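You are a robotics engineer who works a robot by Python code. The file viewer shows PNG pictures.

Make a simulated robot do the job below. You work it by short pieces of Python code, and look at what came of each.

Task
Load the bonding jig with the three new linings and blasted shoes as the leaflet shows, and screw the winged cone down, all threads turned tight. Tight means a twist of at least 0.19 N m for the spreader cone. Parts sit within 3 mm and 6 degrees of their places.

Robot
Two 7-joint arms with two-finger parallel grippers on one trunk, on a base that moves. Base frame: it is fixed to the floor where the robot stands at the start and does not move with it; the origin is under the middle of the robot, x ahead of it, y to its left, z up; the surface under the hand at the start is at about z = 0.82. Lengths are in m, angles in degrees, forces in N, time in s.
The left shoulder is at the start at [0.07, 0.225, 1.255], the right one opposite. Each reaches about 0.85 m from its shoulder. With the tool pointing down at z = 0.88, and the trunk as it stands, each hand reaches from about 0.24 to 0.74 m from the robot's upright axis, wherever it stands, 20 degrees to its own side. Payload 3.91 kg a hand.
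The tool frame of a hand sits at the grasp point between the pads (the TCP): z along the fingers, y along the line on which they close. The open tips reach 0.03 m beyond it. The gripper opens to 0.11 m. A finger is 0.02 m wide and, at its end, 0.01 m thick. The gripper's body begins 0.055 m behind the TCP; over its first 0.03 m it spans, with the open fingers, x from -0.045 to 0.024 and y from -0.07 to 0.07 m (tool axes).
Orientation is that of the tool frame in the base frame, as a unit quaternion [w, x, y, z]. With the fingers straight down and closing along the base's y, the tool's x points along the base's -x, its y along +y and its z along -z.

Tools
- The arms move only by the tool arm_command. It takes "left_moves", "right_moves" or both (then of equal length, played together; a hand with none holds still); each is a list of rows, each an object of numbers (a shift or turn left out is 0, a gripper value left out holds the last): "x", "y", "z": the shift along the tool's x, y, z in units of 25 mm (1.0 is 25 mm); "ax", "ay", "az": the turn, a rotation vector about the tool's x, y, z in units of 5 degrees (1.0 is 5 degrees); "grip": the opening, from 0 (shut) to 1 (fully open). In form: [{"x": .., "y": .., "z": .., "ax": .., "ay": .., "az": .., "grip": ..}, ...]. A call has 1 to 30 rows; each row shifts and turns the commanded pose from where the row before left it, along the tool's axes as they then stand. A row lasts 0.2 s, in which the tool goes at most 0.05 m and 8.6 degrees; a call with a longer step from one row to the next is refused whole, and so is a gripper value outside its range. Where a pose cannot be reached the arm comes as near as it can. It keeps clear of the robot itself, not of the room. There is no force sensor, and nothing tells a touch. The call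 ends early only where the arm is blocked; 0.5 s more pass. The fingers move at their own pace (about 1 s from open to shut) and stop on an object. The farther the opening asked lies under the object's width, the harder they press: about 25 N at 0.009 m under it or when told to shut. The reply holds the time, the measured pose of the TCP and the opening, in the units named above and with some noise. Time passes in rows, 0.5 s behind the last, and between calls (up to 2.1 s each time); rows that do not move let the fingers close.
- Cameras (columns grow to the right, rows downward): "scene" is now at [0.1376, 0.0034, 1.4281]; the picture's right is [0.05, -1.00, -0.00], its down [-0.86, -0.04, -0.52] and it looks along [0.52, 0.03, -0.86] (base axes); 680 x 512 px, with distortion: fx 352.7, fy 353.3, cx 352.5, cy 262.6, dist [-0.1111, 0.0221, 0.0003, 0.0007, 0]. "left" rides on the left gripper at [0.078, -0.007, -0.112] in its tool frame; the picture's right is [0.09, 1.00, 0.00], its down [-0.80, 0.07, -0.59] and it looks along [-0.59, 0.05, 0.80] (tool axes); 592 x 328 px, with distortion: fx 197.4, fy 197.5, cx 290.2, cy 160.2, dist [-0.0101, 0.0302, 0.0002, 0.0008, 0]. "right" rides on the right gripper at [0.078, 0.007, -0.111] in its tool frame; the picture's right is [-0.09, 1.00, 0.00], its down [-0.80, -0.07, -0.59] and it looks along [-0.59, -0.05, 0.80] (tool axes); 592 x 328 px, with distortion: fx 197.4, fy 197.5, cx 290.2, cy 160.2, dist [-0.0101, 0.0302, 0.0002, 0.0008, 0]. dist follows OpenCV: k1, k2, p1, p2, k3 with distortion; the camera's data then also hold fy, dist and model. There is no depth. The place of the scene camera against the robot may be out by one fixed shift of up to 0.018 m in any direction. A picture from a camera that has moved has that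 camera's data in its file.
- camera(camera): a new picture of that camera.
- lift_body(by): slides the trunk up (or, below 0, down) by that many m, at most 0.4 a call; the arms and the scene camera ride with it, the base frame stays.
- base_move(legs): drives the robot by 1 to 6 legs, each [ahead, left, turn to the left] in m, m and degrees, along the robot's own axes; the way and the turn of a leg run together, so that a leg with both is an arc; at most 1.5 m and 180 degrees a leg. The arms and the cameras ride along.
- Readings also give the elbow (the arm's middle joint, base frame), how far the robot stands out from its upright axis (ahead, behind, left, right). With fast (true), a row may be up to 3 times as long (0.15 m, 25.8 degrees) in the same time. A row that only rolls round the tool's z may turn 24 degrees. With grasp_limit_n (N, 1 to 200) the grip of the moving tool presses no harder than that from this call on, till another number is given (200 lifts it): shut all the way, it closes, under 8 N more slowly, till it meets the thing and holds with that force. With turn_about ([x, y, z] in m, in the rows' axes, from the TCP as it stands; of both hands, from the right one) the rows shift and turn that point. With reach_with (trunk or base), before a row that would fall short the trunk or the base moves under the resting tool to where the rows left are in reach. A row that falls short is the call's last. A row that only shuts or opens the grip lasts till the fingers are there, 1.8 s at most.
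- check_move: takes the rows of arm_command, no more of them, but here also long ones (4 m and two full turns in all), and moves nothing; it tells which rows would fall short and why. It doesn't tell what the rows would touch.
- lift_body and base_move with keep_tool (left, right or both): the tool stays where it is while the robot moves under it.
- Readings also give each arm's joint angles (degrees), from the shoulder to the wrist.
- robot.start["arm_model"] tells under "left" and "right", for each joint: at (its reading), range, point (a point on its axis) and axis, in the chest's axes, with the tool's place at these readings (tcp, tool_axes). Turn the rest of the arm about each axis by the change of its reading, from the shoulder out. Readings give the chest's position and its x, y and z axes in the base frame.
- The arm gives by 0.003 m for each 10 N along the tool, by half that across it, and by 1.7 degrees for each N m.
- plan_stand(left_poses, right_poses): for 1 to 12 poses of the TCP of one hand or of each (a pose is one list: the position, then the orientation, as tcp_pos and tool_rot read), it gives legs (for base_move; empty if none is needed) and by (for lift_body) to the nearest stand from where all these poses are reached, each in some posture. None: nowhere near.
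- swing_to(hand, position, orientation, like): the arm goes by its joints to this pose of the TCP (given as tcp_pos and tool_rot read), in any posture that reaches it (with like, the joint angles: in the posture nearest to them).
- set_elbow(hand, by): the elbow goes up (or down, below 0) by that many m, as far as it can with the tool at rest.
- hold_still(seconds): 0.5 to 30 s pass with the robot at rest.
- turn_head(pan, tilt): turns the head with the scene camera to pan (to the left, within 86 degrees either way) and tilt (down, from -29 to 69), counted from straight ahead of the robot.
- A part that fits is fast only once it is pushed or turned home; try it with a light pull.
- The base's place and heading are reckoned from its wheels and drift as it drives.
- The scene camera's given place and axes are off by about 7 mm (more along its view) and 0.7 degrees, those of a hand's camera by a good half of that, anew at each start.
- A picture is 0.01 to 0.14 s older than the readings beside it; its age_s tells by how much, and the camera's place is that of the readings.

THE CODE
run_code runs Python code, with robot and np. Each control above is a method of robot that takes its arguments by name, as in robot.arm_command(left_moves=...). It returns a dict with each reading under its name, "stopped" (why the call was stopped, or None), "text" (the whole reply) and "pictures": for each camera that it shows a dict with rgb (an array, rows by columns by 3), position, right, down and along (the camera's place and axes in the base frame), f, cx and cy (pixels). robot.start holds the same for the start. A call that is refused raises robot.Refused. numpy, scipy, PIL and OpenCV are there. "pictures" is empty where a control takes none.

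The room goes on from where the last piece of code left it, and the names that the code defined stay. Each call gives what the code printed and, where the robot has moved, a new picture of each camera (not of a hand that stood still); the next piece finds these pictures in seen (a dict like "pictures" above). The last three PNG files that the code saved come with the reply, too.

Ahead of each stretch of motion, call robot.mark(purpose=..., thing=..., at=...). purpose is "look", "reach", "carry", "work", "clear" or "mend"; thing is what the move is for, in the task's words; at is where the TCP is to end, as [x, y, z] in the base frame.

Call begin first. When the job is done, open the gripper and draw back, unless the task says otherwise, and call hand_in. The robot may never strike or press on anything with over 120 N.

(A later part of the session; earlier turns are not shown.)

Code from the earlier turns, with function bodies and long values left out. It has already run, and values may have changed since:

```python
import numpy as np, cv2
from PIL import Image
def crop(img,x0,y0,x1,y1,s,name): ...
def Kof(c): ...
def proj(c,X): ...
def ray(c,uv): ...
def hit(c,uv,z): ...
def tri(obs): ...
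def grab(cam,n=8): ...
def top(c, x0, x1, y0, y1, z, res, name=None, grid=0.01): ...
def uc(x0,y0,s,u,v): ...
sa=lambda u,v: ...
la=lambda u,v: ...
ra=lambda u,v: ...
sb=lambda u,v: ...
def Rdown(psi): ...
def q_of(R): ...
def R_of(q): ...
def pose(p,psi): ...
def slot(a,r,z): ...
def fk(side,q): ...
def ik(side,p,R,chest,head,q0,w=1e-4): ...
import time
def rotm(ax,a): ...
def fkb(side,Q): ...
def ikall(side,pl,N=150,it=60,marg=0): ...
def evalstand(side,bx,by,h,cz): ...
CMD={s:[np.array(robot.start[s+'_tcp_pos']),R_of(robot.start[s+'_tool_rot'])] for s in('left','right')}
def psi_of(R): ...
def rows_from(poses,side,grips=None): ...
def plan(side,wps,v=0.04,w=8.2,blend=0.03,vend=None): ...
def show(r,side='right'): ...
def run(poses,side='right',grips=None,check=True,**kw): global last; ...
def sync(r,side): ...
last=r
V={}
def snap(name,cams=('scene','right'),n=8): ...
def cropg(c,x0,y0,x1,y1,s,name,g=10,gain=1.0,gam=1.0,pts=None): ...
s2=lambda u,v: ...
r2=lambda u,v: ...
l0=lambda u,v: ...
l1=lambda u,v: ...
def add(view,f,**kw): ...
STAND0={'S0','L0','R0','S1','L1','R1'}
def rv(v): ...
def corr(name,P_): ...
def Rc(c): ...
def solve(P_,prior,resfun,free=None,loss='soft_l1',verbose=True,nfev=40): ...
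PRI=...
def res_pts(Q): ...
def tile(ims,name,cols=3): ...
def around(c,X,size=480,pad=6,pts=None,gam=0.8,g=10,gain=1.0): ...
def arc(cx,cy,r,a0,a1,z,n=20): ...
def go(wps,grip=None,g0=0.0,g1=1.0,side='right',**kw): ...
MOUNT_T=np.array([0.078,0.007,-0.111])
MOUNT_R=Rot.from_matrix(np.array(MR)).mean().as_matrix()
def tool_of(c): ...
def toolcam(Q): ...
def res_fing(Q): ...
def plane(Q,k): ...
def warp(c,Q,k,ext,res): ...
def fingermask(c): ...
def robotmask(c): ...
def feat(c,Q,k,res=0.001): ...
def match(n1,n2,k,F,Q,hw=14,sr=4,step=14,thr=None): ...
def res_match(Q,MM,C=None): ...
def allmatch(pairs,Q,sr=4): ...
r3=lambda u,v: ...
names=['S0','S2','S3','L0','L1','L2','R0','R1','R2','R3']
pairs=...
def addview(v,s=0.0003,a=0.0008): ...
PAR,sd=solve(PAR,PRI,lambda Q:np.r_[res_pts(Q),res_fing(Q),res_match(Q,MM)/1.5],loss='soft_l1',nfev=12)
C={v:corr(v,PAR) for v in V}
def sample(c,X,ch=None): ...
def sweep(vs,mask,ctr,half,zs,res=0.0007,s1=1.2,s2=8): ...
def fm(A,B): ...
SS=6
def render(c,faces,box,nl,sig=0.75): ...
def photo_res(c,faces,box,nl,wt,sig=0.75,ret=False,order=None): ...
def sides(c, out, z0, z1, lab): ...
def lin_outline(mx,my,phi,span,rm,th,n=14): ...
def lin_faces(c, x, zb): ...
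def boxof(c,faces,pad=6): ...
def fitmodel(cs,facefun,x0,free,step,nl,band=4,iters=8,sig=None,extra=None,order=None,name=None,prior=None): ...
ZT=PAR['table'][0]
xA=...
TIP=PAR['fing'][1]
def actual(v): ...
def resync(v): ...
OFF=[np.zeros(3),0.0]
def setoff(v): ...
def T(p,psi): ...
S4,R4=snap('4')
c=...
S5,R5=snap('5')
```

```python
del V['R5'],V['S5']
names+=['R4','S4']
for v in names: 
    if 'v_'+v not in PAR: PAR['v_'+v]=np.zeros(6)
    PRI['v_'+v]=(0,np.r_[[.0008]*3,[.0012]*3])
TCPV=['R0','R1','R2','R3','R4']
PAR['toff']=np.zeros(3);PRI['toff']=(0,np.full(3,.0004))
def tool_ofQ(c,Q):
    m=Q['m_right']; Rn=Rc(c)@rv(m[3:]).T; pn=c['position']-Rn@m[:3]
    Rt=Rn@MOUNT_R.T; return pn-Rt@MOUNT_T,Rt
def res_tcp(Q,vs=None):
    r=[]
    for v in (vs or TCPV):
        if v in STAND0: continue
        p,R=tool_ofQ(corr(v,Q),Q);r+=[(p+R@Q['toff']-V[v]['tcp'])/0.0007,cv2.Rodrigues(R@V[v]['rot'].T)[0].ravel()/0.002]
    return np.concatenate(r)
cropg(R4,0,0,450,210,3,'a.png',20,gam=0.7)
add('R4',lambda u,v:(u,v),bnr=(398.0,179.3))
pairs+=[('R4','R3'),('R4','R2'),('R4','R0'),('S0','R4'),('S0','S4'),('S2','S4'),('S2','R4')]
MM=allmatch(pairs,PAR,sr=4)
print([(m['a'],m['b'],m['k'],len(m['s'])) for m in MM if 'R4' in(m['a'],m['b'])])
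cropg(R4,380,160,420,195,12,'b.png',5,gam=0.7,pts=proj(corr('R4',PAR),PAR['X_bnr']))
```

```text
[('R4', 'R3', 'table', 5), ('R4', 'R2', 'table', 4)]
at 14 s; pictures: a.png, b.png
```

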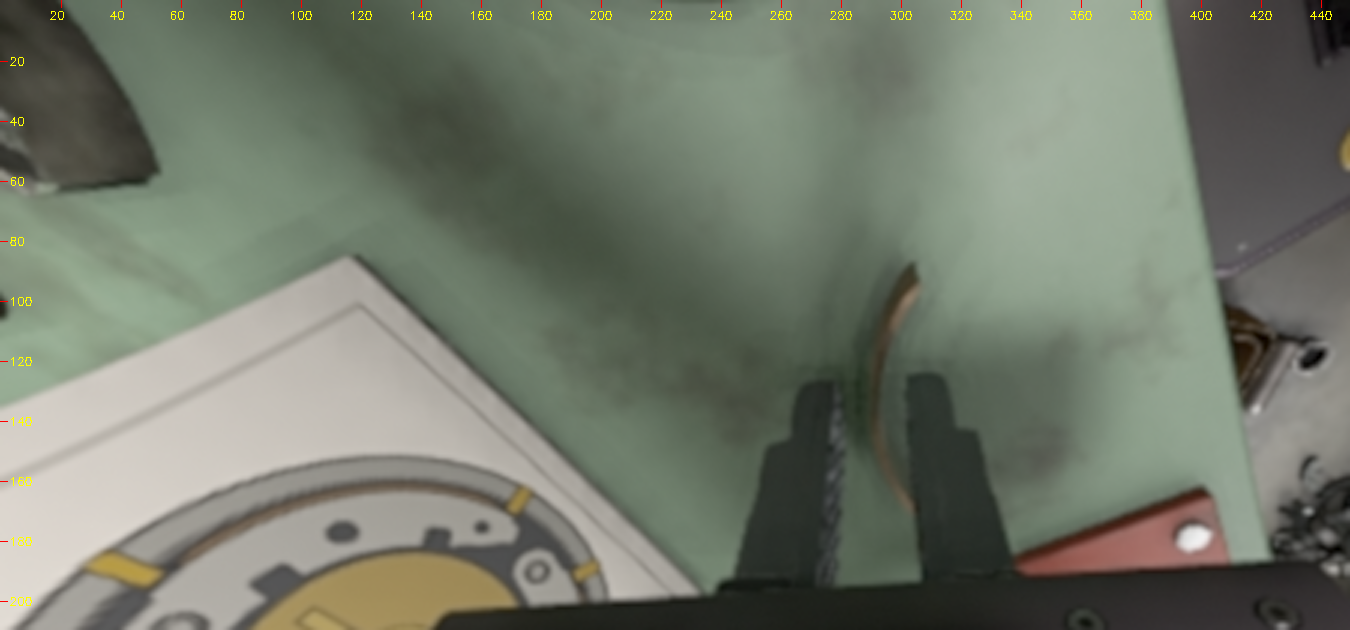

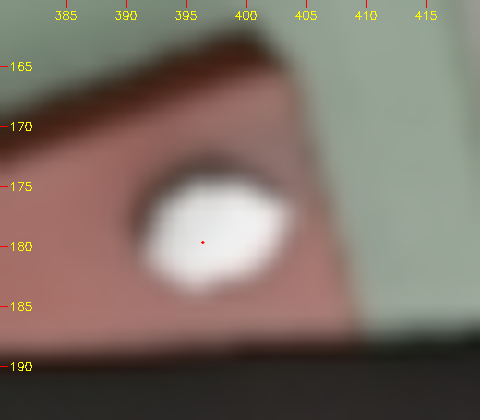

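```python
def _rm(c):
    H,W=c['rgb'].shape[:2];m=np.ones((H,W),np.uint8)
    if c['cam']=='right': cv2.fillPoly(m,[np.array([(0,328),(0,262),(105,242),(143,200),(430,184),(452,182),(482,228),(592,262),(592,328)],np.int32)],0)
    if c['cam']=='left': m[176:]=0
    m[:2]=0;m[-2:]=0;m[:,:2]=0;m[:,-2:]=0
    return m
FC={}
def allmatch(pairs,Q,sr=4):
    MM=[]
    for k in('table','leaf'):
        F={v:feat(corr(v,Q),Q,k) for v in set(sum(pairs,()))}
        for a,b in pairs:
            close=k=='leaf' and any(V[v]['cam']=='right' and V[v]['position'][2]<1.1 for v in(a,b))
            m=match(a,b,k,F,Q,sr=sr,hw=8,step=8) if close else match(a,b,k,F,Q,sr=sr,step=14 if k=='table' else 20)
            if m: MM.append(m)
    return MM
add('R4',lambda u,v:(u,v),bnr=(397.4,178.8))
MM=allmatch(pairs,PAR,sr=4)
print([(m['a'],m['b'],m['k'],len(m['s'])) for m in MM if 'R4' in(m['a'],m['b'])])
RES=lambda Q:np.r_[res_pts(Q),res_fing(Q),res_match(Q,MM)/1.5,res_tcp(Q)]
PAR,sd=solve(PAR,PRI,RES,loss='soft_l1',nfev=10)
for k in PAR: print(k,np.round(PAR[k]*1000,1),np.round(sd[k]*1000,1))
C={v:corr(v,PAR) for v in V}
for v in('R2','R3','R4'): 
    p,R=tool_of(C[v]);print(v,np.round(p*1000,1),round(psi_of(R),2),np.round(R[:,2],4),V[v]['tcp'],V[v]['cmd'][0])
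ZT=PAR['table'][0];TIP=PAR['fing'][1]
xA=fitmodel([C[v] for v in('R3','S2','S0','R0','L1','R2')],lambda c,x:lin_faces(c,x,ZT),xA,list(range(7)),[.3,.3,.5,.6,1,.3,.5],3,order=[2,2,1],iters=5)
xx=fitmodel([C['R4']],lambda c,x:lin_faces(c,x,ZT),xA,[0,1,2],[.3,.3,.5,.6,1,.3,.5],3,order=[2,2,1])
```

```text
[('R4', 'R3', 'table', 5), ('R4', 'R2', 'table', 4), ('R4', 'R3', 'leaf', 19), ('R4', 'R2', 'leaf', 19), ('R4', 'R0', 'leaf', 15), ('S0', 'R4', 'leaf', 14), ('S2', 'R4', 'leaf', 3)]
cost 151.1 n 3039 nfev 6
m_scene [-0.6 14.1 14.9 -5.6  2.9  2.2] [1.2 1.4 1.7 1.8 1.7 1.8]
m_left [ 1.1 -0.4 -4.7  9.4 -2.7  6. ] [1.4 1.4 1.6 1.8 1.7 1.8]
m_right [-1.   0.   2.8  5.4  1.9 -0. ] [0.3 0.9 1.3 1.3 1.8 1.6]
odo [-1.   2.3 -6.9] [0.8 0.9 1. ]
X_bfl [453.8 314.4 832.8] [0.7 1.  1.8]
X_bfr [482.9 177.6 832.7] [0.5 0.7 1.8]
X_bnr [346.6 148.8 832.8] [0.5 0.7 1.8]
X_bnl [317.2 285.3 832.8] [0.8 1.  1.8]
X_st52 [439.5 278.3 848.7] [0.6 0.9 1.8]
X_st85 [406.4 292.3 848.6] [0.6 0.9 1.8]
X_st168 [340.  242.2 848.6] [0.7 0.9 1.8]
X_st203 [344.8 206.6 848.7] [0.7 0.8 1.8]
X_st292 [421.3 174.2 848.7] [0.5 0.7 1.8]
X_st326 [449.7 196.2 848.6] [0.6 0.8 1.8]
X_p60 [422.8 271.8 855.5] [0.6 0.9 1.8]
X_p180 [354.1 231.9 855.6] [0.6 0.9 1.8]
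X_p300 [423.3 192.  855.5] [0.5 0.7 1.8]
X_stud [400.5 231.6 875.7] [0.6 0.8 1.8]
fing [ 9.2 28.8  0.8] [0.1 1.6 0.2]
table [821.5   0.   -0.1] [1.8 0.5 0.5]
leaf [491.  209.6 524. ] [1.3 2.4 1.8]
v_S0 [-0.1 -1.   0.1  0.1 -0.5 -0.5] [0.6 0.6 0.5 0.8 0.9 0.9]
v_S2 [-0.1  0.4 -0.  -0.2  0.3 -0.1] [0.5 0.5 0.5 0.7 0.8 0.7]
v_S3 [ 0.   0.2 -0.2 -0.   0.1  0.4] [0.6 0.5 0.5 0.8 0.9 0.8]
v_L0 [0.1 0.5 0.1 0.4 0.2 0.2] [0.6 0.6 0.6 0.9 1.  0.8]
v_L1 [-0.1 -0.8 -0.2 -0.2  0.3 -1. ] [0.6 0.6 0.5 0.9 1.  0.8]
v_L2 [-0.2  0.3  0.2 -0.1 -0.1  0.4] [0.6 0.6 0.6 1.  1.  1. ]
v_R0 [ 0.1  0.9 -0.4  0.4  0.3  0.3] [0.6 0.6 0.6 1.1 1.1 1. ]
v_R1 [-0.   0.5 -0.   0.3  0.  -0.1] [0.6 0.6 0.7 1.2 1.2 1.2]
v_R2 [ 0.  -0.4  0.6  0.1 -0.2 -0.5] [0.4 0.4 0.4 0.9 0.9 0.8]
v_R3 [ 0.3 -1.2  0.1 -0.3 -0.5  0.9] [0.4 0.4 0.4 0.9 1.  0.9]
v_R4 [ 0.5  1.3 -0.5 -0.3  0.5 -0.3] [0.4 0.4 0.4 1.  1.  0.9]
v_S4 [-0.2  0.4  0.  -0.1  0.1  0. ] [0.6 0.5 0.5 0.8 0.9 0.8]
toff [-0.3 -0.   0.1] [0.3 0.3 0.3]
R2 [ 466.7   66.9 1030.4] -96.87 [-0.0017 -0.0014 -1.    ] [0.4669 0.0677 1.0302] [0.4669 0.0677 1.0302]
R3 [429.4  74.7 915.6] -101.51 [-0.0007 -0.0006 -1.    ] [0.4294 0.0751 0.9161] [0.43   0.0764 0.915 ]
R4 [429.   76.2 862.6] -101.44 [ 0.0014  0.0043 -1.    ] [0.4293 0.0767 0.8618] [0.43010696 0.07909923 0.86090054]
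fit [429.67  77.66 -11.03  77.69  55.2    2.54  18.12] rms 5.3 sd [0.04 0.08 0.08 0.24 0.19 0.07 0.13]
fit [429.24  78.09 -10.81  77.69  55.2    2.54  18.12] rms 3.9 sd [0.17 0.16 0.34]
at 14 s; pictures: none, as the robot has not moved
```

```python
def grip(w,lim=None,extra=0,side='right'):
    global last
    kw={} if lim is None else {'grasp_limit_n':lim}
    r=robot.arm_command(**{side+'_moves':[{'grip':w/0.11}]+[{} for _ in range(extra)]},**kw);last=r;show(r,side);return r
def gogrip(wps,w,lim=None,**pk):
    global last
    ps=plan('right',wps,**pk);rows=rows_from(ps,'right')+[{'grip':w/0.11}]
    kw={} if lim is None else {'grasp_limit_n':lim}
    r=robot.arm_command(right_moves=rows,**kw);last=r;CMD['right']=[ps[-1][0].copy(),ps[-1][1].copy()];show(r)
    if r['stopped']: print(r['text'])
    return r
setoff('R4')
r=gogrip([T([0.4293,0.0778,0.8615],-101.0)],0,12)
S5,R5=snap('5');resync('R5')
cropg(R5,220,70,370,200,7,'a.png',gam=0.7)
```

```text
actual [429.   76.2 862.6] psi -101.44 tilt [0.08 0.25] vs cmd [-1.1 -2.9  1.7] dpsi 0.23
t 15.5 stopped None p [430.1  79.7 860.3] psi -101.0 zaxis [-0.0028  0.0003] w 2.4 err [-0.3 -1.   0.5] q [97.2, 30.5, -126.7, 121.3, -57.9, -11.0, 116.2] chest [0.0786, 0.0814, 1.2549]
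actual [430.1  79.7 860.6] psi -101.02 tilt [0.08 0.05] vs cmd [-0.2 -1.   0.8] dpsi 0.20
at 16 s; pictures: scene, right, a.png
```

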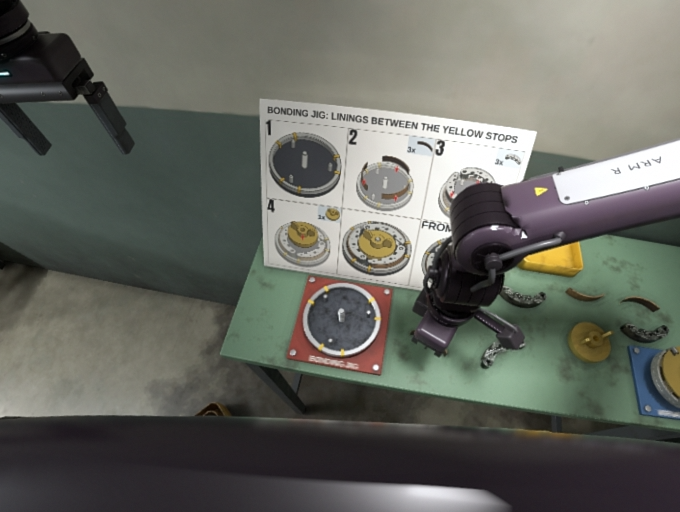

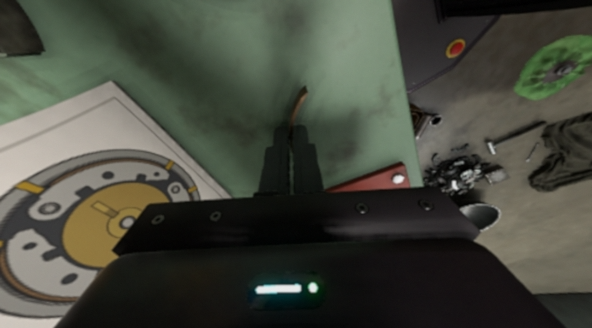

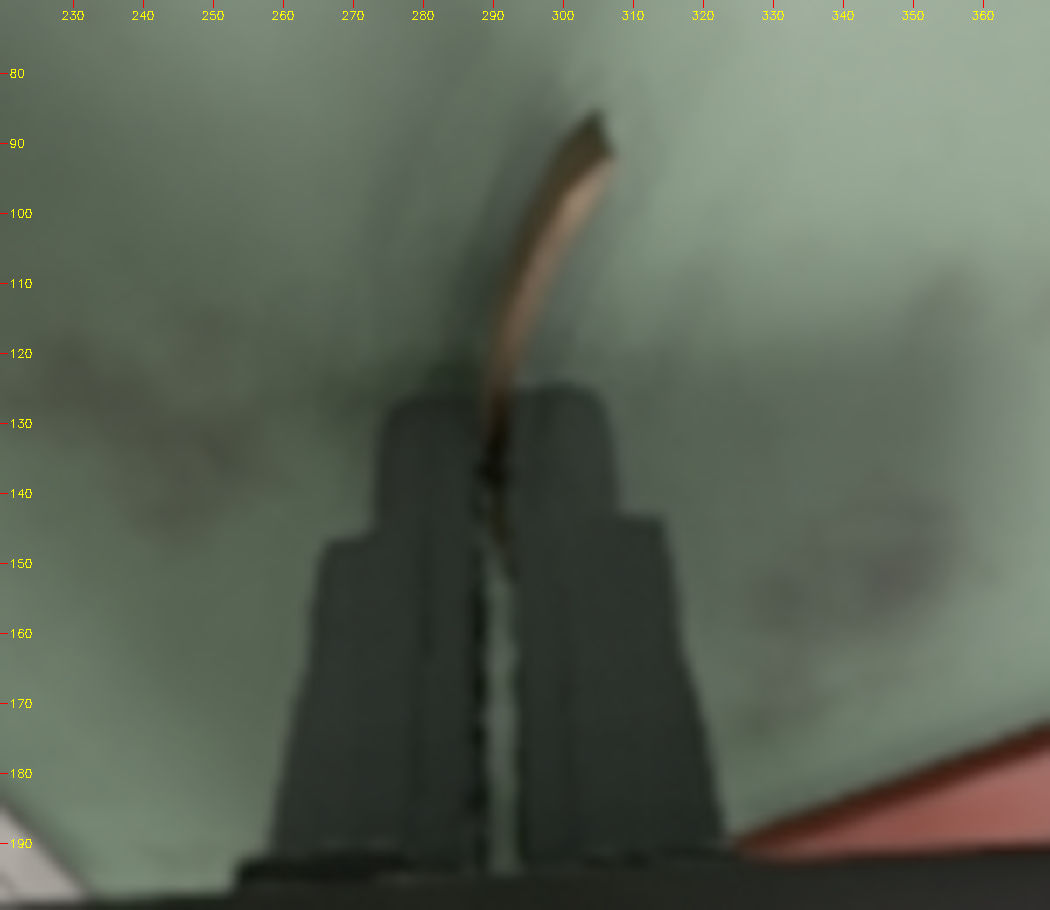

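```python
def go(wps,grip=None,g0=0.0,settle=2,side='right',end=None,**kw):
    pk={k:kw.pop(k) for k in ('v','w','blend') if k in kw}
    ps=plan(side,wps,**pk); n=len(ps); ps=ps+[ps[-1]]*settle; grips=[None]*len(ps)
    if grip is not None: grips[min(n-1,int(g0*n))]=grip/0.11
    return run(ps,side,grips,**kw)
OFF=[np.array([-0.0003,-0.001,0.0005]),0.2]
JC=np.mean([PAR['X_'+k] for k in('p60','p180','p300','stud')],0)[:2];print(JC)
def jp(a,r,z): return np.array([JC[0]+r*np.cos(np.radians(a)),JC[1]+r*np.sin(np.radians(a)),z])
tg=jp(7+1.8,0.0535,0.898)
robot.mark(purpose='carry',thing='first lining',at=list(jp(8.8,0.055,0.879)))
p0=CMD['right'][0]
r=go([(p0+[0,0,0.058],psi_of(CMD['right'][1])),T(tg+[0,0,0.016],8.8-90),T(tg,8.8-90)],v=0.03,blend=0.025)
S6,R6=snap('6');resync('R6')
cropg(R6,170,20,440,200,5,'a.png',gam=0.7)
cropg(S6,280,230,420,385,7,'b.png',gam=0.7)
```

```text
[0.40019006 0.23181078]
t 18.3 stopped None p [453.5 240.1 897.8] psi -81.5 zaxis [0.0026 0.003 ] w 2.4 err [ 0.1 -0.9  0.3] q [99.2, 4.5, -117.9, 96.3, -62.0, 6.0, 102.1] chest [0.0794, 0.083, 1.255]
actual [454.4 238.8 897.8] psi -81.46 tilt [0.08 0.17] vs cmd [ 1.  -2.2  0.3] dpsi -0.06
at 18 s; pictures: scene, right, a.png, b.png
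```

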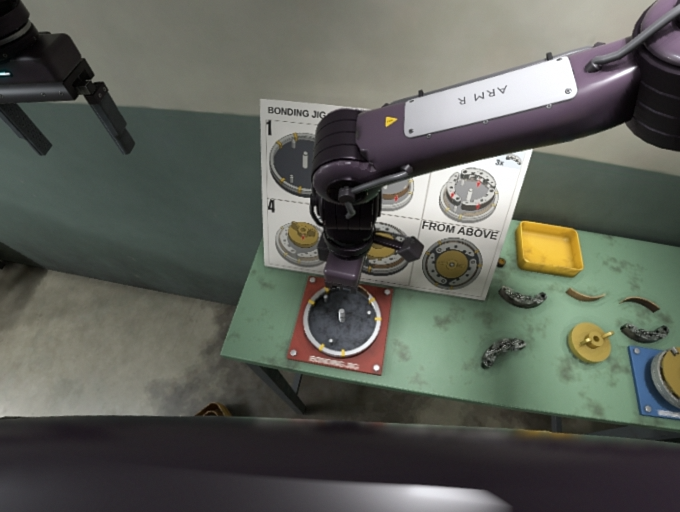

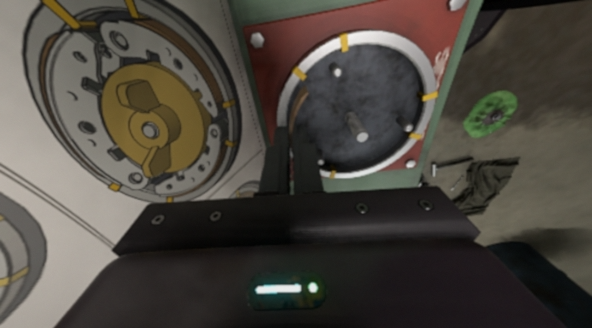

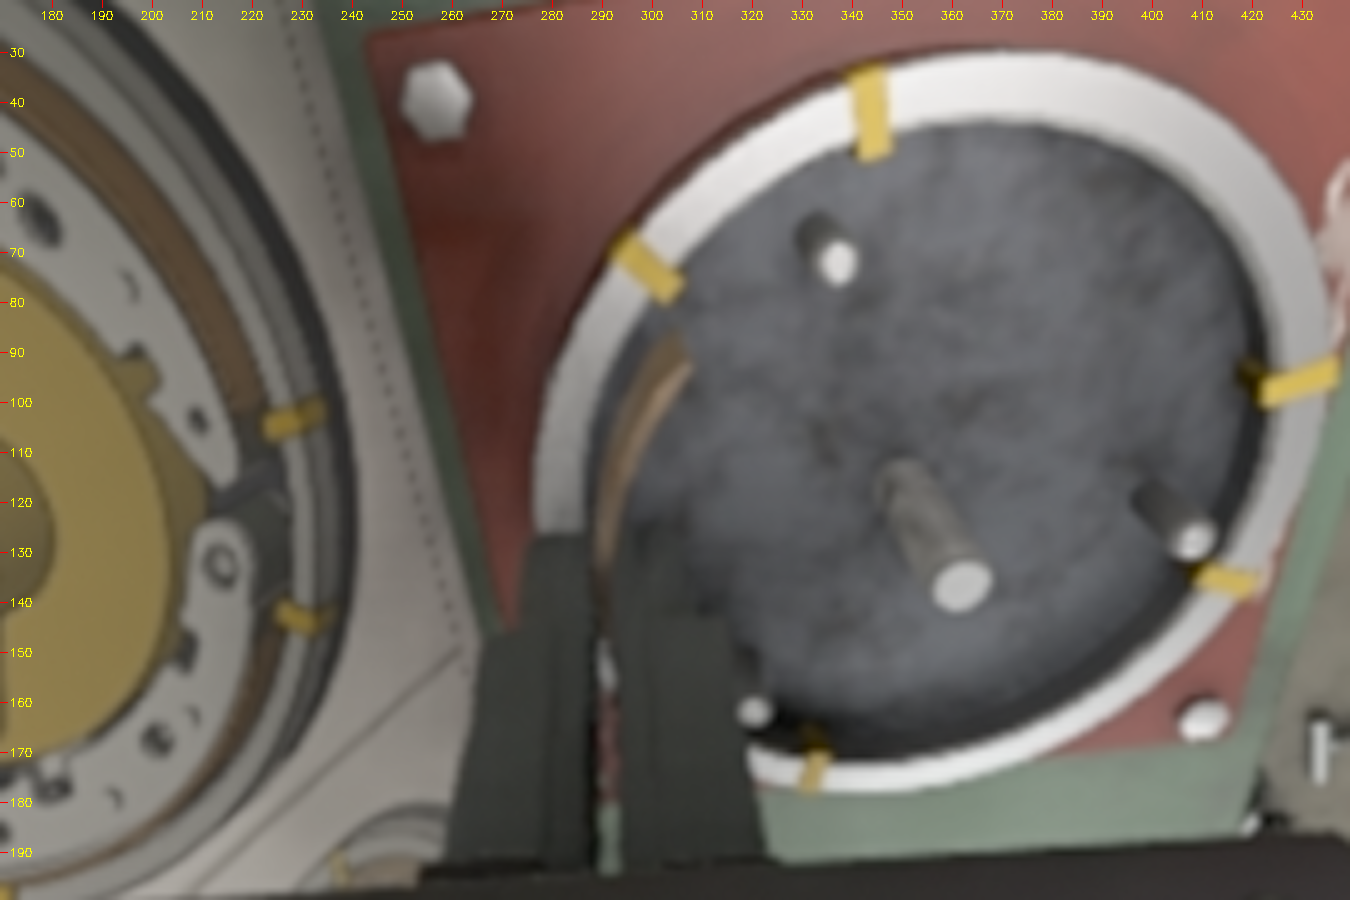

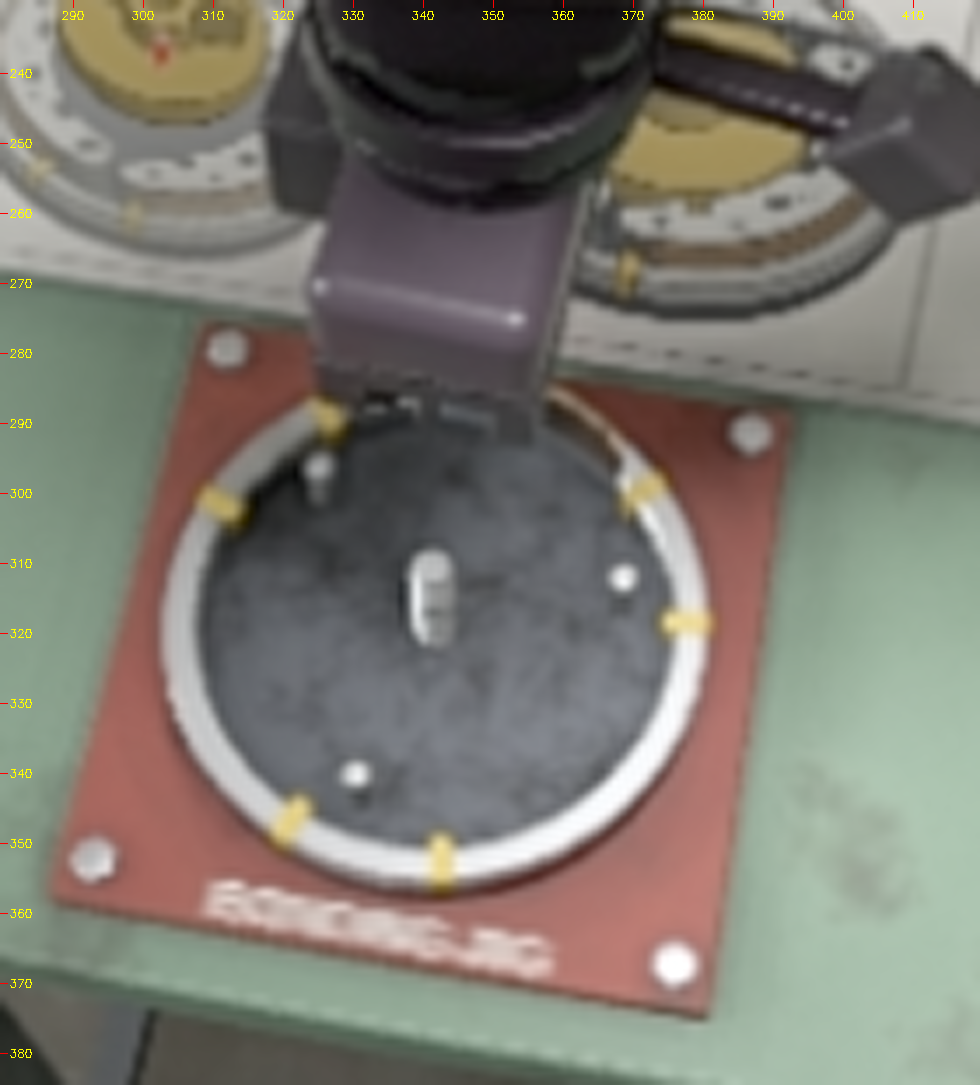

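```python
PAR['jig']=np.array([JC[0],JC[1],np.radians(7.0),np.radians(42.9),0.0605,0.8486,0.0461,np.radians(60),0.8555,0.8757,0.0657,0.848,0.0989,np.radians(57),0.8328])
def jigpts(Q):
    j=Q['jig'];D={};P3=lambda a,r,z:np.array([j[0]+r*np.cos(a),j[1]+r*np.sin(a),z])
    for i,(a,b) in enumerate((('st326','st52'),('st85','st168'),('st203','st292'))):
        D[a]=P3(j[2]+i*2*np.pi/3-j[3],j[4],j[5]);D[b]=P3(j[2]+i*2*np.pi/3+j[3],j[4],j[5])
    for i,k in enumerate(('p60','p180','p300')): D[k]=P3(j[7]+i*2*np.pi/3,j[6],j[8])
    D['stud']=P3(0,0,j[9])
    for i,k in enumerate(('bfl','bnl','bnr','bfr')): D[k]=P3(j[13]+i*np.pi/2,j[12],j[14])
    return D
def blob(c,X,kind,rad):
    res=0.00015;g=np.arange(-rad,rad+1e-9,res);A,B=np.meshgrid(g,g,indexing='ij')
    P3=np.c_[A.ravel()+X[0],B.ravel()+X[1],np.full(A.size,X[2])];uv=proj(c,P3);H,W=c['rgb'].shape[:2]
    if uv.min()<1 or uv[:,0].max()>W-2 or uv[:,1].max()>H-2: return None
    im=sample(c,P3).reshape(A.shape+(3,));f=(im[...,0]+im[...,1])/2-im[...,2] if kind=='y' else im[...,1:].mean(2)
    if kind=='y': f=np.minimum(f,(im[...,1]-im[...,2])*1.2)
    r=np.hypot(A,B);core=r<0.0022;i=np.argmax(np.where(core,f,-1e9));top_=np.percentile(f[r<0.003],85);bg=np.percentile(f[(r>rad*.8)&(r<rad)],35)
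    if top_-bg<25: return None
    th=bg+(0.6 if kind!='b' else 0.45)*(top_-bg);n,lab=cv2.connectedComponents((f>th).astype(np.uint8));m=lab==lab.ravel()[i]
    if lab.ravel()[i]==0 or m[0].any() or m[-1].any() or m[:,0].any() or m[:,-1].any(): return None
    Xc=X+[A[m].mean(),B[m].mean(),0]
    return proj(c,Xc)[0],m.sum()*res*res*1e6,Xc-X
def ringedge(c,Q,rm):
    j=Q['jig'];out=[];rr=np.arange(-.004,.004,.0001)
    for a in np.radians(np.arange(0,360,4)):
        d=(np.degrees(a-j[2])+60)%120-60
        if abs(abs(d)-np.degrees(j[3]))<7: continue
        P3=np.c_[j[0]+(j[10]+rr)*np.cos(a),j[1]+(j[10]+rr)*np.sin(a),np.full(len(rr),j[11])];uv=proj(c,P3)
        if uv.min()<2 or uv[:,0].max()>rm.shape[1]-3 or uv[:,1].max()>rm.shape[0]-3 or not rm[uv[:,1].astype(int),uv[:,0].astype(int)].all(): continue
        im=sample(c,P3);f=im[:,2];g=-np.gradient(cv2.GaussianBlur(f[:,None],(1,0),0,sigmaY=3)[:,0]);i=np.argmax(g[8:-8])+8
        if f[:i].max()-f[i:].min()<35 or i in(8,len(g)-9): continue
        w=(g-0.6*g[i]).clip(0)*(np.abs(np.arange(len(g))-i)<14);ii=(w*np.arange(len(g))).sum()/w.sum()
        out.append([np.interp(ii,np.arange(len(g)),uv[:,k]) for k in(0,1)])
    return np.array(out)
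JOBS={}
def measure_jig(v,Q=None,skip=(),verbose=False):
    Q=Q or PAR;c=corr(v,Q);D=jigpts(Q);rm=robotmask(c);o={}
    for k,X in D.items():
        if k in skip: continue
        uv=proj(c,X)[0]
        if not(3<uv[0]<rm.shape[1]-4 and 3<uv[1]<rm.shape[0]-4) or not rm[int(uv[1])-3:int(uv[1])+4,int(uv[0])-3:int(uv[0])+4].all(): continue
        kind='y' if k[:2]=='st' and k!='stud' else 'b' if k[0]=='b' else 'w'
        b=blob(c,X,kind,0.0095 if kind!='w' else 0.0075 if k=='stud' else 0.006)
        if b is not None and np.linalg.norm(b[2])<0.003: o[k]=b[0]
        if verbose: print(k,None if b is None else (np.round(b[0],1),round(b[1],1),np.round(b[2][:2]*1e3,2)))
    e=ringedge(c,Q,rm)
    JOBS[v]=dict(p=o,e=(ray(c,e)@Rc(c)) if len(e)>5 else None,uv=e)
def res_jig(Q,vs=None):
    D=jigpts(Q);j=Q['jig'];r=[np.zeros(0)]
    for v in (vs or JOBS):
        if v not in JOBS: continue
        c=corr(v,Q);o=JOBS[v]
        if o['p']:
            s=np.array([0.2 if k[0]=='p' or k=='stud' else 0.5 if k[0]=='b' else 0.35 for k in o['p']])[:,None]*(1 if c['cam']=='right' else 1.5)
            r.append(((proj(c,np.array([D[k] for k in o['p']]))-np.array(list(o['p'].values())))/s).ravel())
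        if o['e'] is not None:
            d=o['e']@c['R_'].T;t=(j[11]-c['position'][2])/d[:,2];X=c['position']+d*t[:,None]
            r.append((np.hypot(X[:,0]-j[0],X[:,1]-j[1])-j[10])/(t/c['f']*0.6))
    return np.concatenate(r)
def newview(v):
    PAR['v_'+v]=np.zeros(6);PRI['v_'+v]=(0,np.r_[[.0008]*3,[.0012]*3])
for v in('R5','R6','S6'): newview(v)
TCPV+=['R5','R6']
for v in('S0','S2','S3','S4','S6','L0','L1','R2','R3','R4','R5','R6'): measure_jig(v,verbose=v=='R6',skip=('st52','st326') if v=='S6' else ())
JOBS['S6']['e']=None
for k in list(PAR):
    if k.startswith('X_'): del PAR[k]
pairs+=[('R5','R4'),('R5','R3'),('R5','R2'),('R6','R2'),('R6','R0'),('S0','R6'),('S2','R6'),('L0','R6'),('S2','S6'),('S0','S6')]
MM=allmatch(pairs,PAR,sr=4)
RES=lambda Q:np.r_[res_jig(Q),res_fing(Q),res_match(Q,MM)/1.5,res_tcp(Q)]
t0=time.time();PAR,sd=solve(PAR,PRI,RES,loss='soft_l1',nfev=8);print(time.time()-t0)
def rep():
    for k in PAR:
        if k[:2]!='v_' or k[2]=='R': print(k,np.round(PAR[k]*1000,1))
    print('jig angles',np.degrees(PAR['jig'][[2,3,7,13]]))
rep()
for v in('R5','R6'): resync(v)
measure_jig('R6',verbose=True)
```

```text
st326 (array([299. ,  73.1]), np.float64(42.0), array([ 1.85, -0.  ]))
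st168 (array([415. , 135.7]), np.float64(41.2), array([0.67, 0.54]))
st203 (array([429.5,  95.9]), np.float64(44.5), array([0.82, 0.11]))
st292 (array([343.7,  42. ]), np.float64(42.6), array([ 1.32, -0.37]))
p180 (array([408.4, 127.9]), np.float64(22.6), array([1.19, 0.67]))
p300 (array([337.3,  72.1]), np.float64(17.0), array([0.93, 0.57]))
stud (array([361.9, 136.8]), np.float64(47.2), array([0.88, 0.62]))
bnl (array([410.2, 164.2]), np.float64(70.2), array([1.85, 0.57]))
bfr (array([257.2,  38.6]), np.float64(58.7), array([ 0.5 , -0.34]))
cost 202.2 n 4279 nfev 6
8.597197532653809
m_scene [-1.  14.5 14.6 -4.6  2.6  3.4]
m_left [ 1.8  0.  -4.8  8.4 -2.6  7.4]
m_right [-1.2 -0.   2.8  5.4  3.  -0.1]
odo [-1.2  2.1 -7.1]
fing [ 9.2 28.8  0.8]
table [820.8   0.   -0. ]
leaf [491.9 208.6 522.9]
v_R0 [ 0.4  1.  -0.7  0.3  0.4 -0.6]
v_R1 [ 0.   0.7  0.1  0.4 -0.  -0. ]
v_R2 [ 0.3 -0.3  0.6  0.5 -0.3 -1.1]
v_R3 [ 0.4 -1.  -0.  -0.1 -0.5  0.7]
v_R4 [ 0.7  1.5 -0.8 -0.3  0.4 -0.2]
toff [-0.4  0.   0.1]
jig [ 400.6  232.5  123.   747.5   61.4  848.    46.2 1048.   855.2  875.9   65.9  847.8   99.   992.1  832.1]
v_R5 [-0.7 -0.7 -0.1 -0.1  0.9  0.2]
v_R6 [-0.5  0.1  0.4 -0.7 -0.2  1.3]
jig angles [ 7.04898352 42.82775126 60.04554673 56.84440123]
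actual [429.5  79.  860.5] psi -101.02 tilt [0.03 0.05] vs cmd [ -23.9 -162.   -37. ] dpsi -19.62
actual [453.9 238.9 898.2] psi -81.38 tilt [0.09 0.13] vs cmd [ 0.5 -2.1  0.7] dpsi 0.02
st326 (array([299. ,  73.2]), np.float64(42.0), array([ 0.14, -0.02]))
st168 (array([415. , 135.7]), np.float64(41.9), array([-0.1 , -0.03]))
st203 (array([429.6,  95.9]), np.float64(45.2), array([0.01, 0.01]))
st292 (array([343.7,  42. ]), np.float64(42.6), array([ 0.  , -0.14]))
p180 (array([408.4, 127.9]), np.float64(23.6), array([-0.07,  0.13]))
p300 (array([337.3,  72.1]), np.float64(17.2), array([-0.1 ,  0.02]))
stud (array([361.9, 136.8]), np.float64(47.2), array([-0.05, -0.07]))
bnl (array([410.2, 164.2]), np.float64(68.9), array([-0.1 ,  0.14]))
bfr (array([257.1,  38.9]), np.float64(63.7), array([-0.02, -0.45]))
at 18 s; pictures: none, as the robot has not moved
```

```python
def upd():
    global C,ZT,TIP,JC
    C={v:corr(v,PAR) for v in V if 'v_'+v in PAR};ZT=PAR['table'][0];TIP=PAR['fing'][1];JC=PAR['jig'][:2].copy()
upd()
def tightmask(c):
    H,W=c['rgb'].shape[:2];m=_rm(c);tc=toolcam(PAR);w=c['w']/2+0.0005
    for s in(-1,1):
        X=np.array([[x,s*(w+y),z] for x in(-.0105,.0105) for y,z in((0,.030),(.012,.030),(0,-.05),(.024,-.05),(.018,.005))])
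        cv2.fillConvexPoly(m,cv2.convexHull(proj(tc,X).astype(np.int32)),0)
    return m
def fit_held_lining(v,zbot_tool,x0=(0,0,0),name=None,sgn=1):
    # in a frame with x = tool x, z up (tool turned 180 about x); outward = +y*sgn
    c=dict(V[v]);tc=toolcam(PAR);F=np.diag([1,-1,-1.]);c['position']=F@tc['position'];c['R_']=F@tc['R_']
    def ff(c,x):
        a=np.radians(x[0]);rm=xA[4];phi=90*sgn+x[0]+x[2]
        cx,cy=0,sgn*(0.38-rm)+x[1]
        Rz=rv([0,0,np.radians(x[2])])[:2,:2];ctr=Rz@[cx,cy]
        return lin_faces(c,[ctr[0]+rm*np.cos(np.radians(phi)),ctr[1]+rm*np.sin(np.radians(phi)),phi,*xA[3:]],-zbot_tool+x[3]/1e3)
    def ex(c):
        m=tightmask(V[v]);m[124:]=0;return m
    return fitmodel([c],ff,list(x0)+[0],[0,1,2],[.4,.25,.5,.5],3,band=3,extra=ex,order=[2,1,1],name=name)
h5=fit_held_lining('R5',actual('R5')[0][2]-ZT,(-1.5,0,0),'a.png')
h6=fit_held_lining('R6',actual('R5')[0][2]-ZT,(-1.5,0,0),'b.png')
c=C['R6']
for vs in(('R6','R2'),('R6','S2')): print(vs,sweep(vs,lambda A,B:(np.hypot(A,B)<0.04)&(np.hypot(A,B)>0.012)&(B<-0.0)&(A<0.015)&~((np.abs(A)<0.012)&(B>-0.01)),JC,0.05,np.arange(0.83,0.845,0.00025),s1=0.8,s2=5))
pts=[arc(*JC,0.057,0,360,.8478,90),arc(*JC,0.0659,0,360,.8478,90),arc(*JC,0.057,0,360,.8388,90)]
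Image.fromarray(around(c,pts[1],size=1300,pts=pts,gam=0.6)).save('c.png')
```

```text
fit [-0.69  0.86 -2.39  0.  ] rms 3.9 sd [0.16 0.31 0.45]
fit [-0.97 -0.64 -0.76  0.  ] rms 4.4 sd [0.32 0.35 0.58]
('R6', 'R2') (np.float64(0.838749999999999), np.float32(0.8650168))
('R6', 'S2') (np.float64(0.838249999999999), np.float32(0.9421952))
at 18 s; pictures: a.png, b.png, c.png
```

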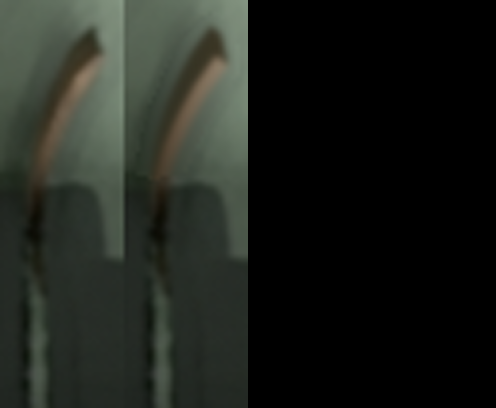

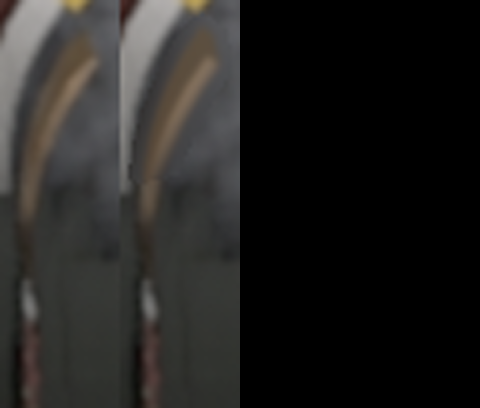

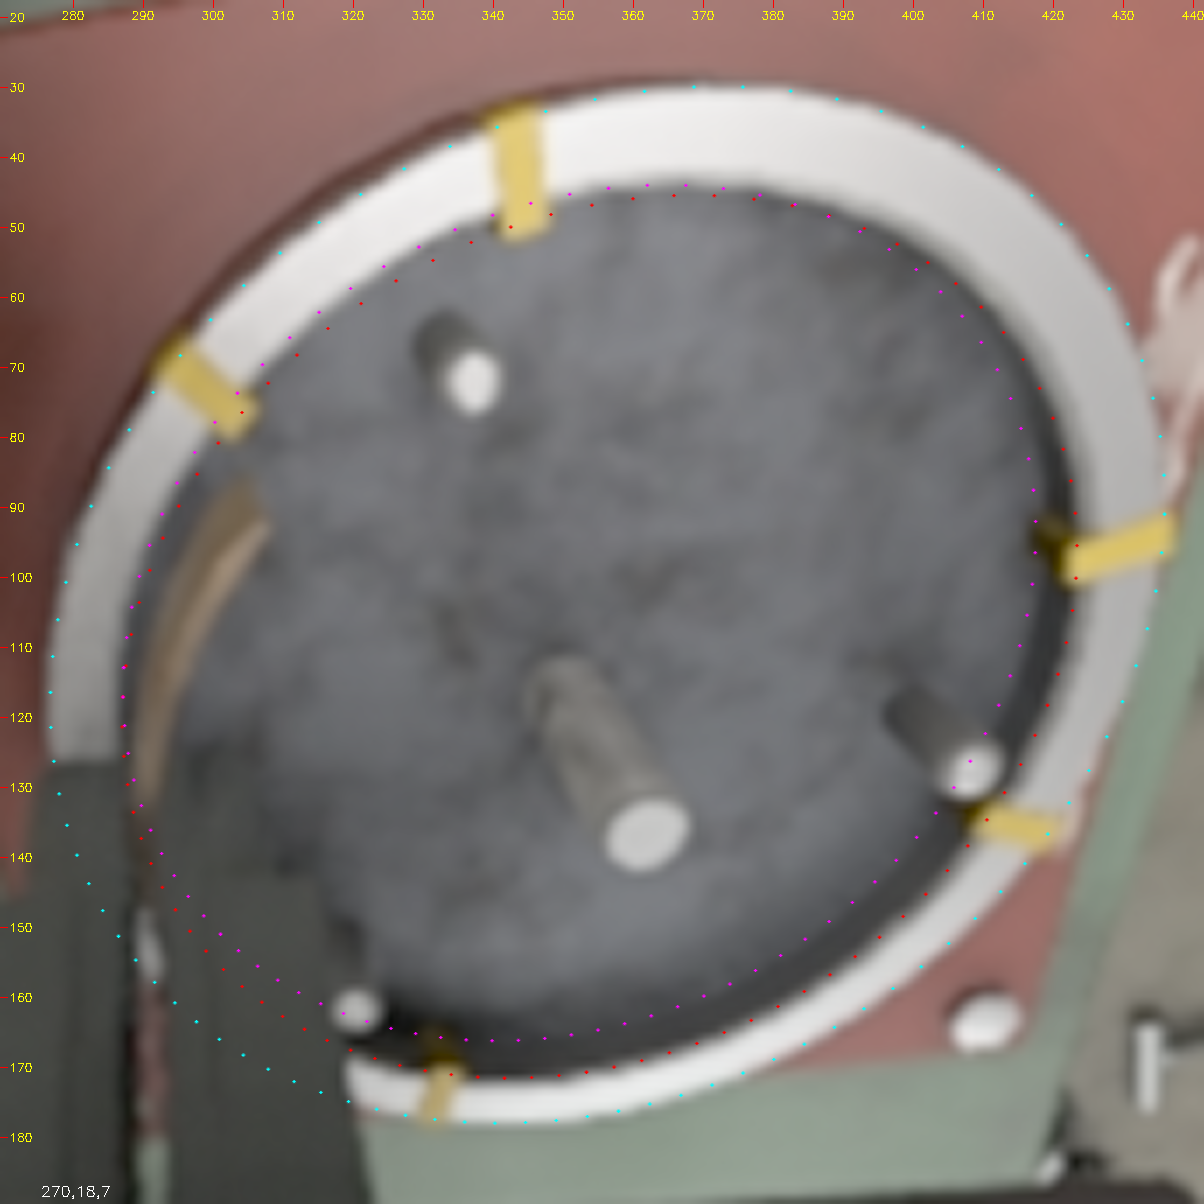

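```python
ZF=0.8387
setoff('R6')
zb=actual('R5')[0][2]-ZT;print(zb)
a=8.2
r=go([T(jp(a,0.0545,ZF+zb+0.004),a-90+0.7),T(jp(a,0.0555,ZF+zb),a-90+0.7)],v=0.008,blend=0.003)
def locate(v,skip=(),refs=(),verbose=False,n=2):
    global PAR
    if 'v_'+v not in PAR: newview(v)
    if v not in TCPV and V[v]['cam']=='right': TCPV.append(v)
    for it in range(n):
        if skip is not None: measure_jig(v,skip=skip,verbose=verbose and it==n-1)
        M=allmatch([(b,v) for b in refs],PAR) if refs else []
        PAR,sd=solve(PAR,PRI,lambda Q:np.r_[res_jig(Q,[v]),res_tcp(Q,[v]) if V[v]['cam']=='right' else [],res_match(Q,M)/1.5 if M else []],free=['v_'+v],verbose=False)
    NEWM[v]=M
    print(v,'shift',np.round(PAR['v_'+v]*1e3,1),'sd',np.round(sd['v_'+v]*1e3,2),'pts',list(JOBS[v]['p']) if v in JOBS else None,'edge',len(JOBS[v]['uv']) if v in JOBS else 0,[(m['a'],m['k'],len(m['s'])) for m in M])
    upd()
    if V[v]['cam']=='right': return resync(v)
NEWM={}
S7,R7=snap('7');p,R=locate('R7',skip=('st326',));print('r',np.hypot(*(p[:2]-JC)),np.degrees(np.arctan2(*(p[:2]-JC)[::-1])))
cropg(R7,230,30,460,200,6,'a.png',gam=0.6)
cropg(S7,280,250,420,385,7,'b.png',gam=0.7)
```

```text
actual [453.9 238.9 898.2] psi -81.38 tilt [0.09 0.13] vs cmd [ 0.5 -2.1  0.7] dpsi 0.02
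0.0397674732642318
t 20.0 stopped None p [454.  242.3 880.4] psi -81.1 zaxis [-0.0048  0.0067] w 2.2 err [-1.  -0.3  2.6] q [96.9, 3.8, -119.1, 94.0, -60.5, 4.9, 100.4] chest [0.079, 0.0825, 1.255]
R7 shift [ 1.4 -1.1 -1.4 -0.5  0.   0.2] sd [0.09 0.09 0.17 0.97 0.95 0.83] pts ['st168', 'st203', 'st292', 'p180', 'p300', 'stud', 'bnl', 'bfr'] edge 45 []
actual [455.3 240.7 880.1] psi -81.07 tilt [-0.25  0.43] vs cmd [ 0.3 -1.9  2.3] dpsi 0.05
r 0.05532219198747091 8.506749542862023
at 20 s; pictures: scene, right, a.png, b.png
```

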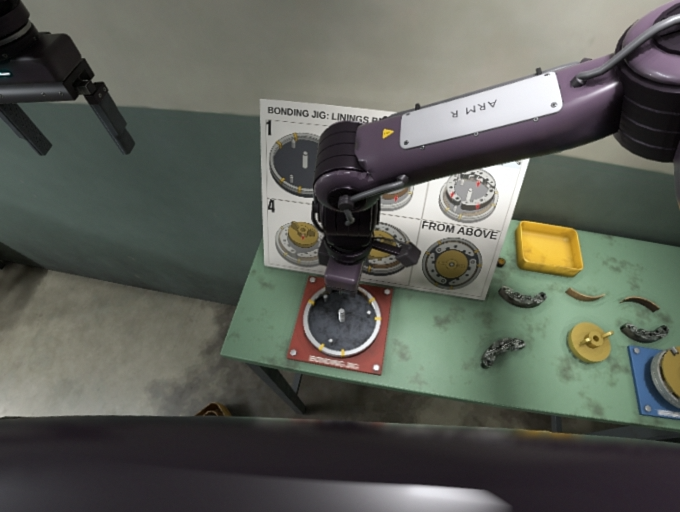

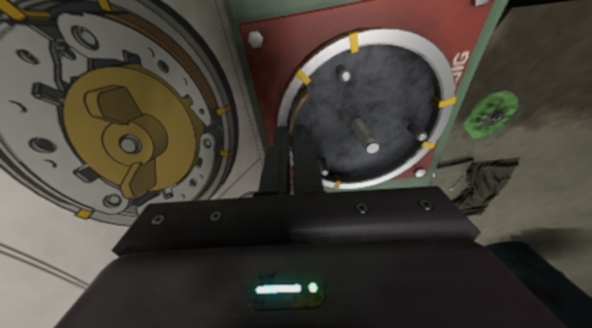

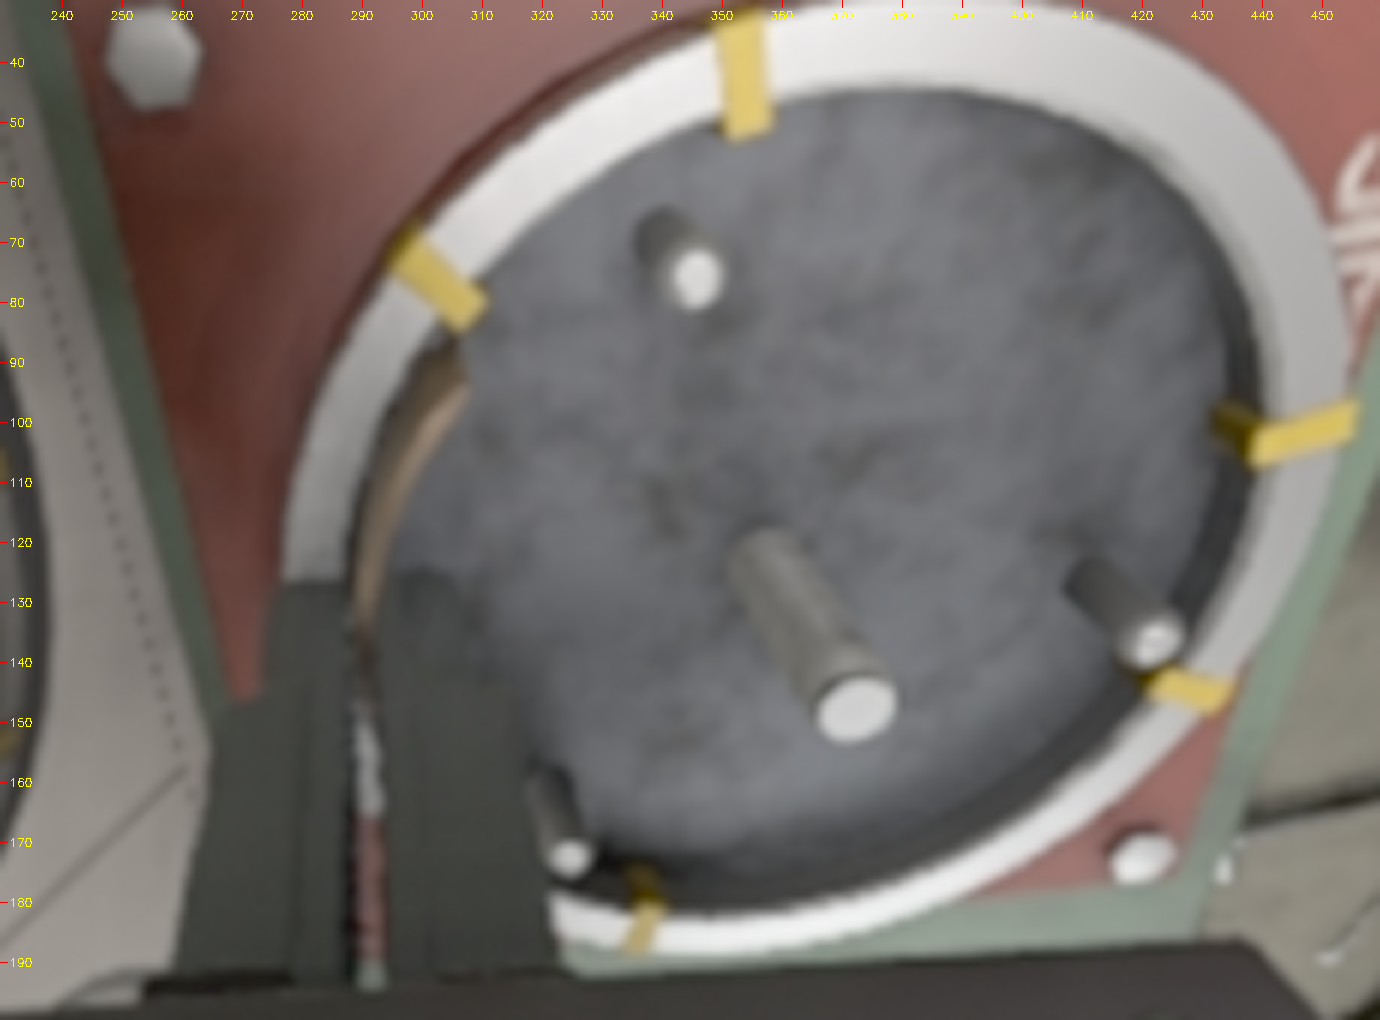

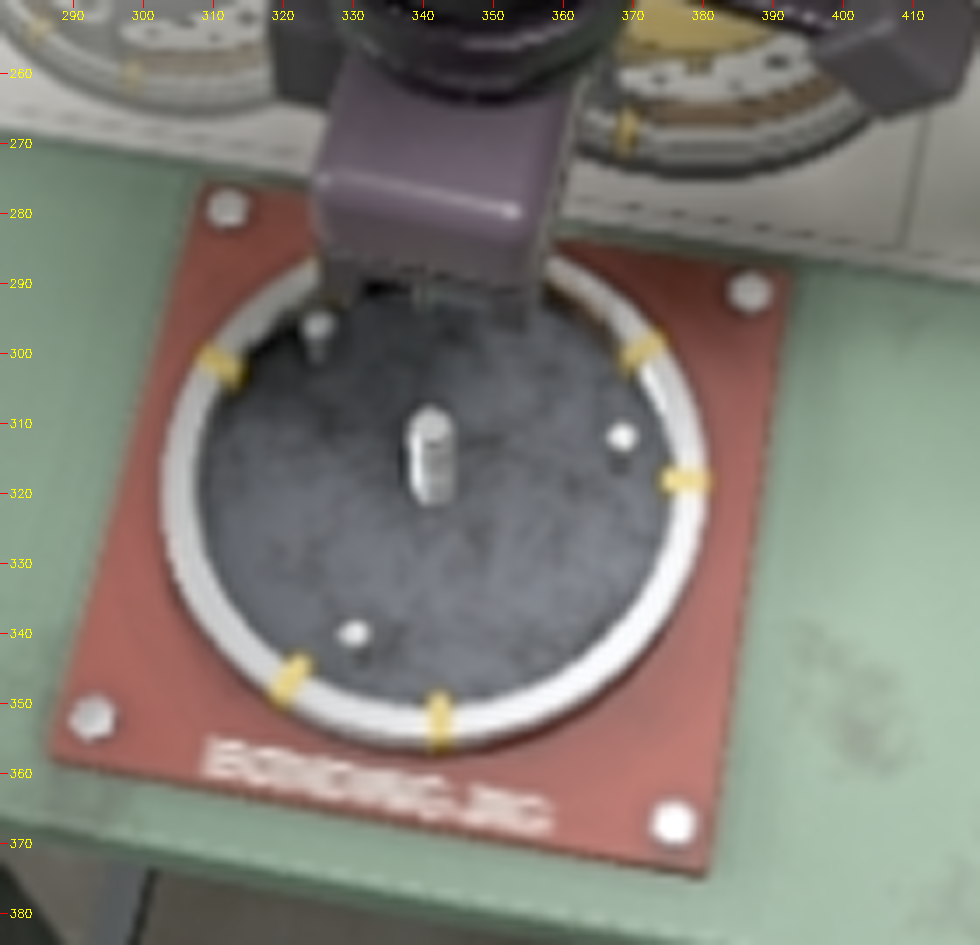

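```python
h7=fit_held_lining('R7',zb,(-1,0,-1))
tile([cropg(V[v],275,75,325,135,10,None,5,gam=0.55) for v in('R5','R6','R7')],'a.png',3)
pts=[arc(*JC,0.0577,-38,5,.8478,15),arc(*JC,0.0575,7.05-38.1,7,ZF,15),arc(*JC,0.055,7.05-38.1,7,ZF+.018,15),arc(*JC,0.0575,7.05-38.1,7,ZF+.018,15)]
cropg(V['R7'],275,70,325,135,14,'b.png',5,gam=0.55,pts=[proj(C['R7'],p) for p in pts])
```

```text
fit [-2.61  2.26 -2.97  0.  ] rms 8.0 sd [0.2  0.22 0.39]
at 20 s; pictures: a.png, b.png
```

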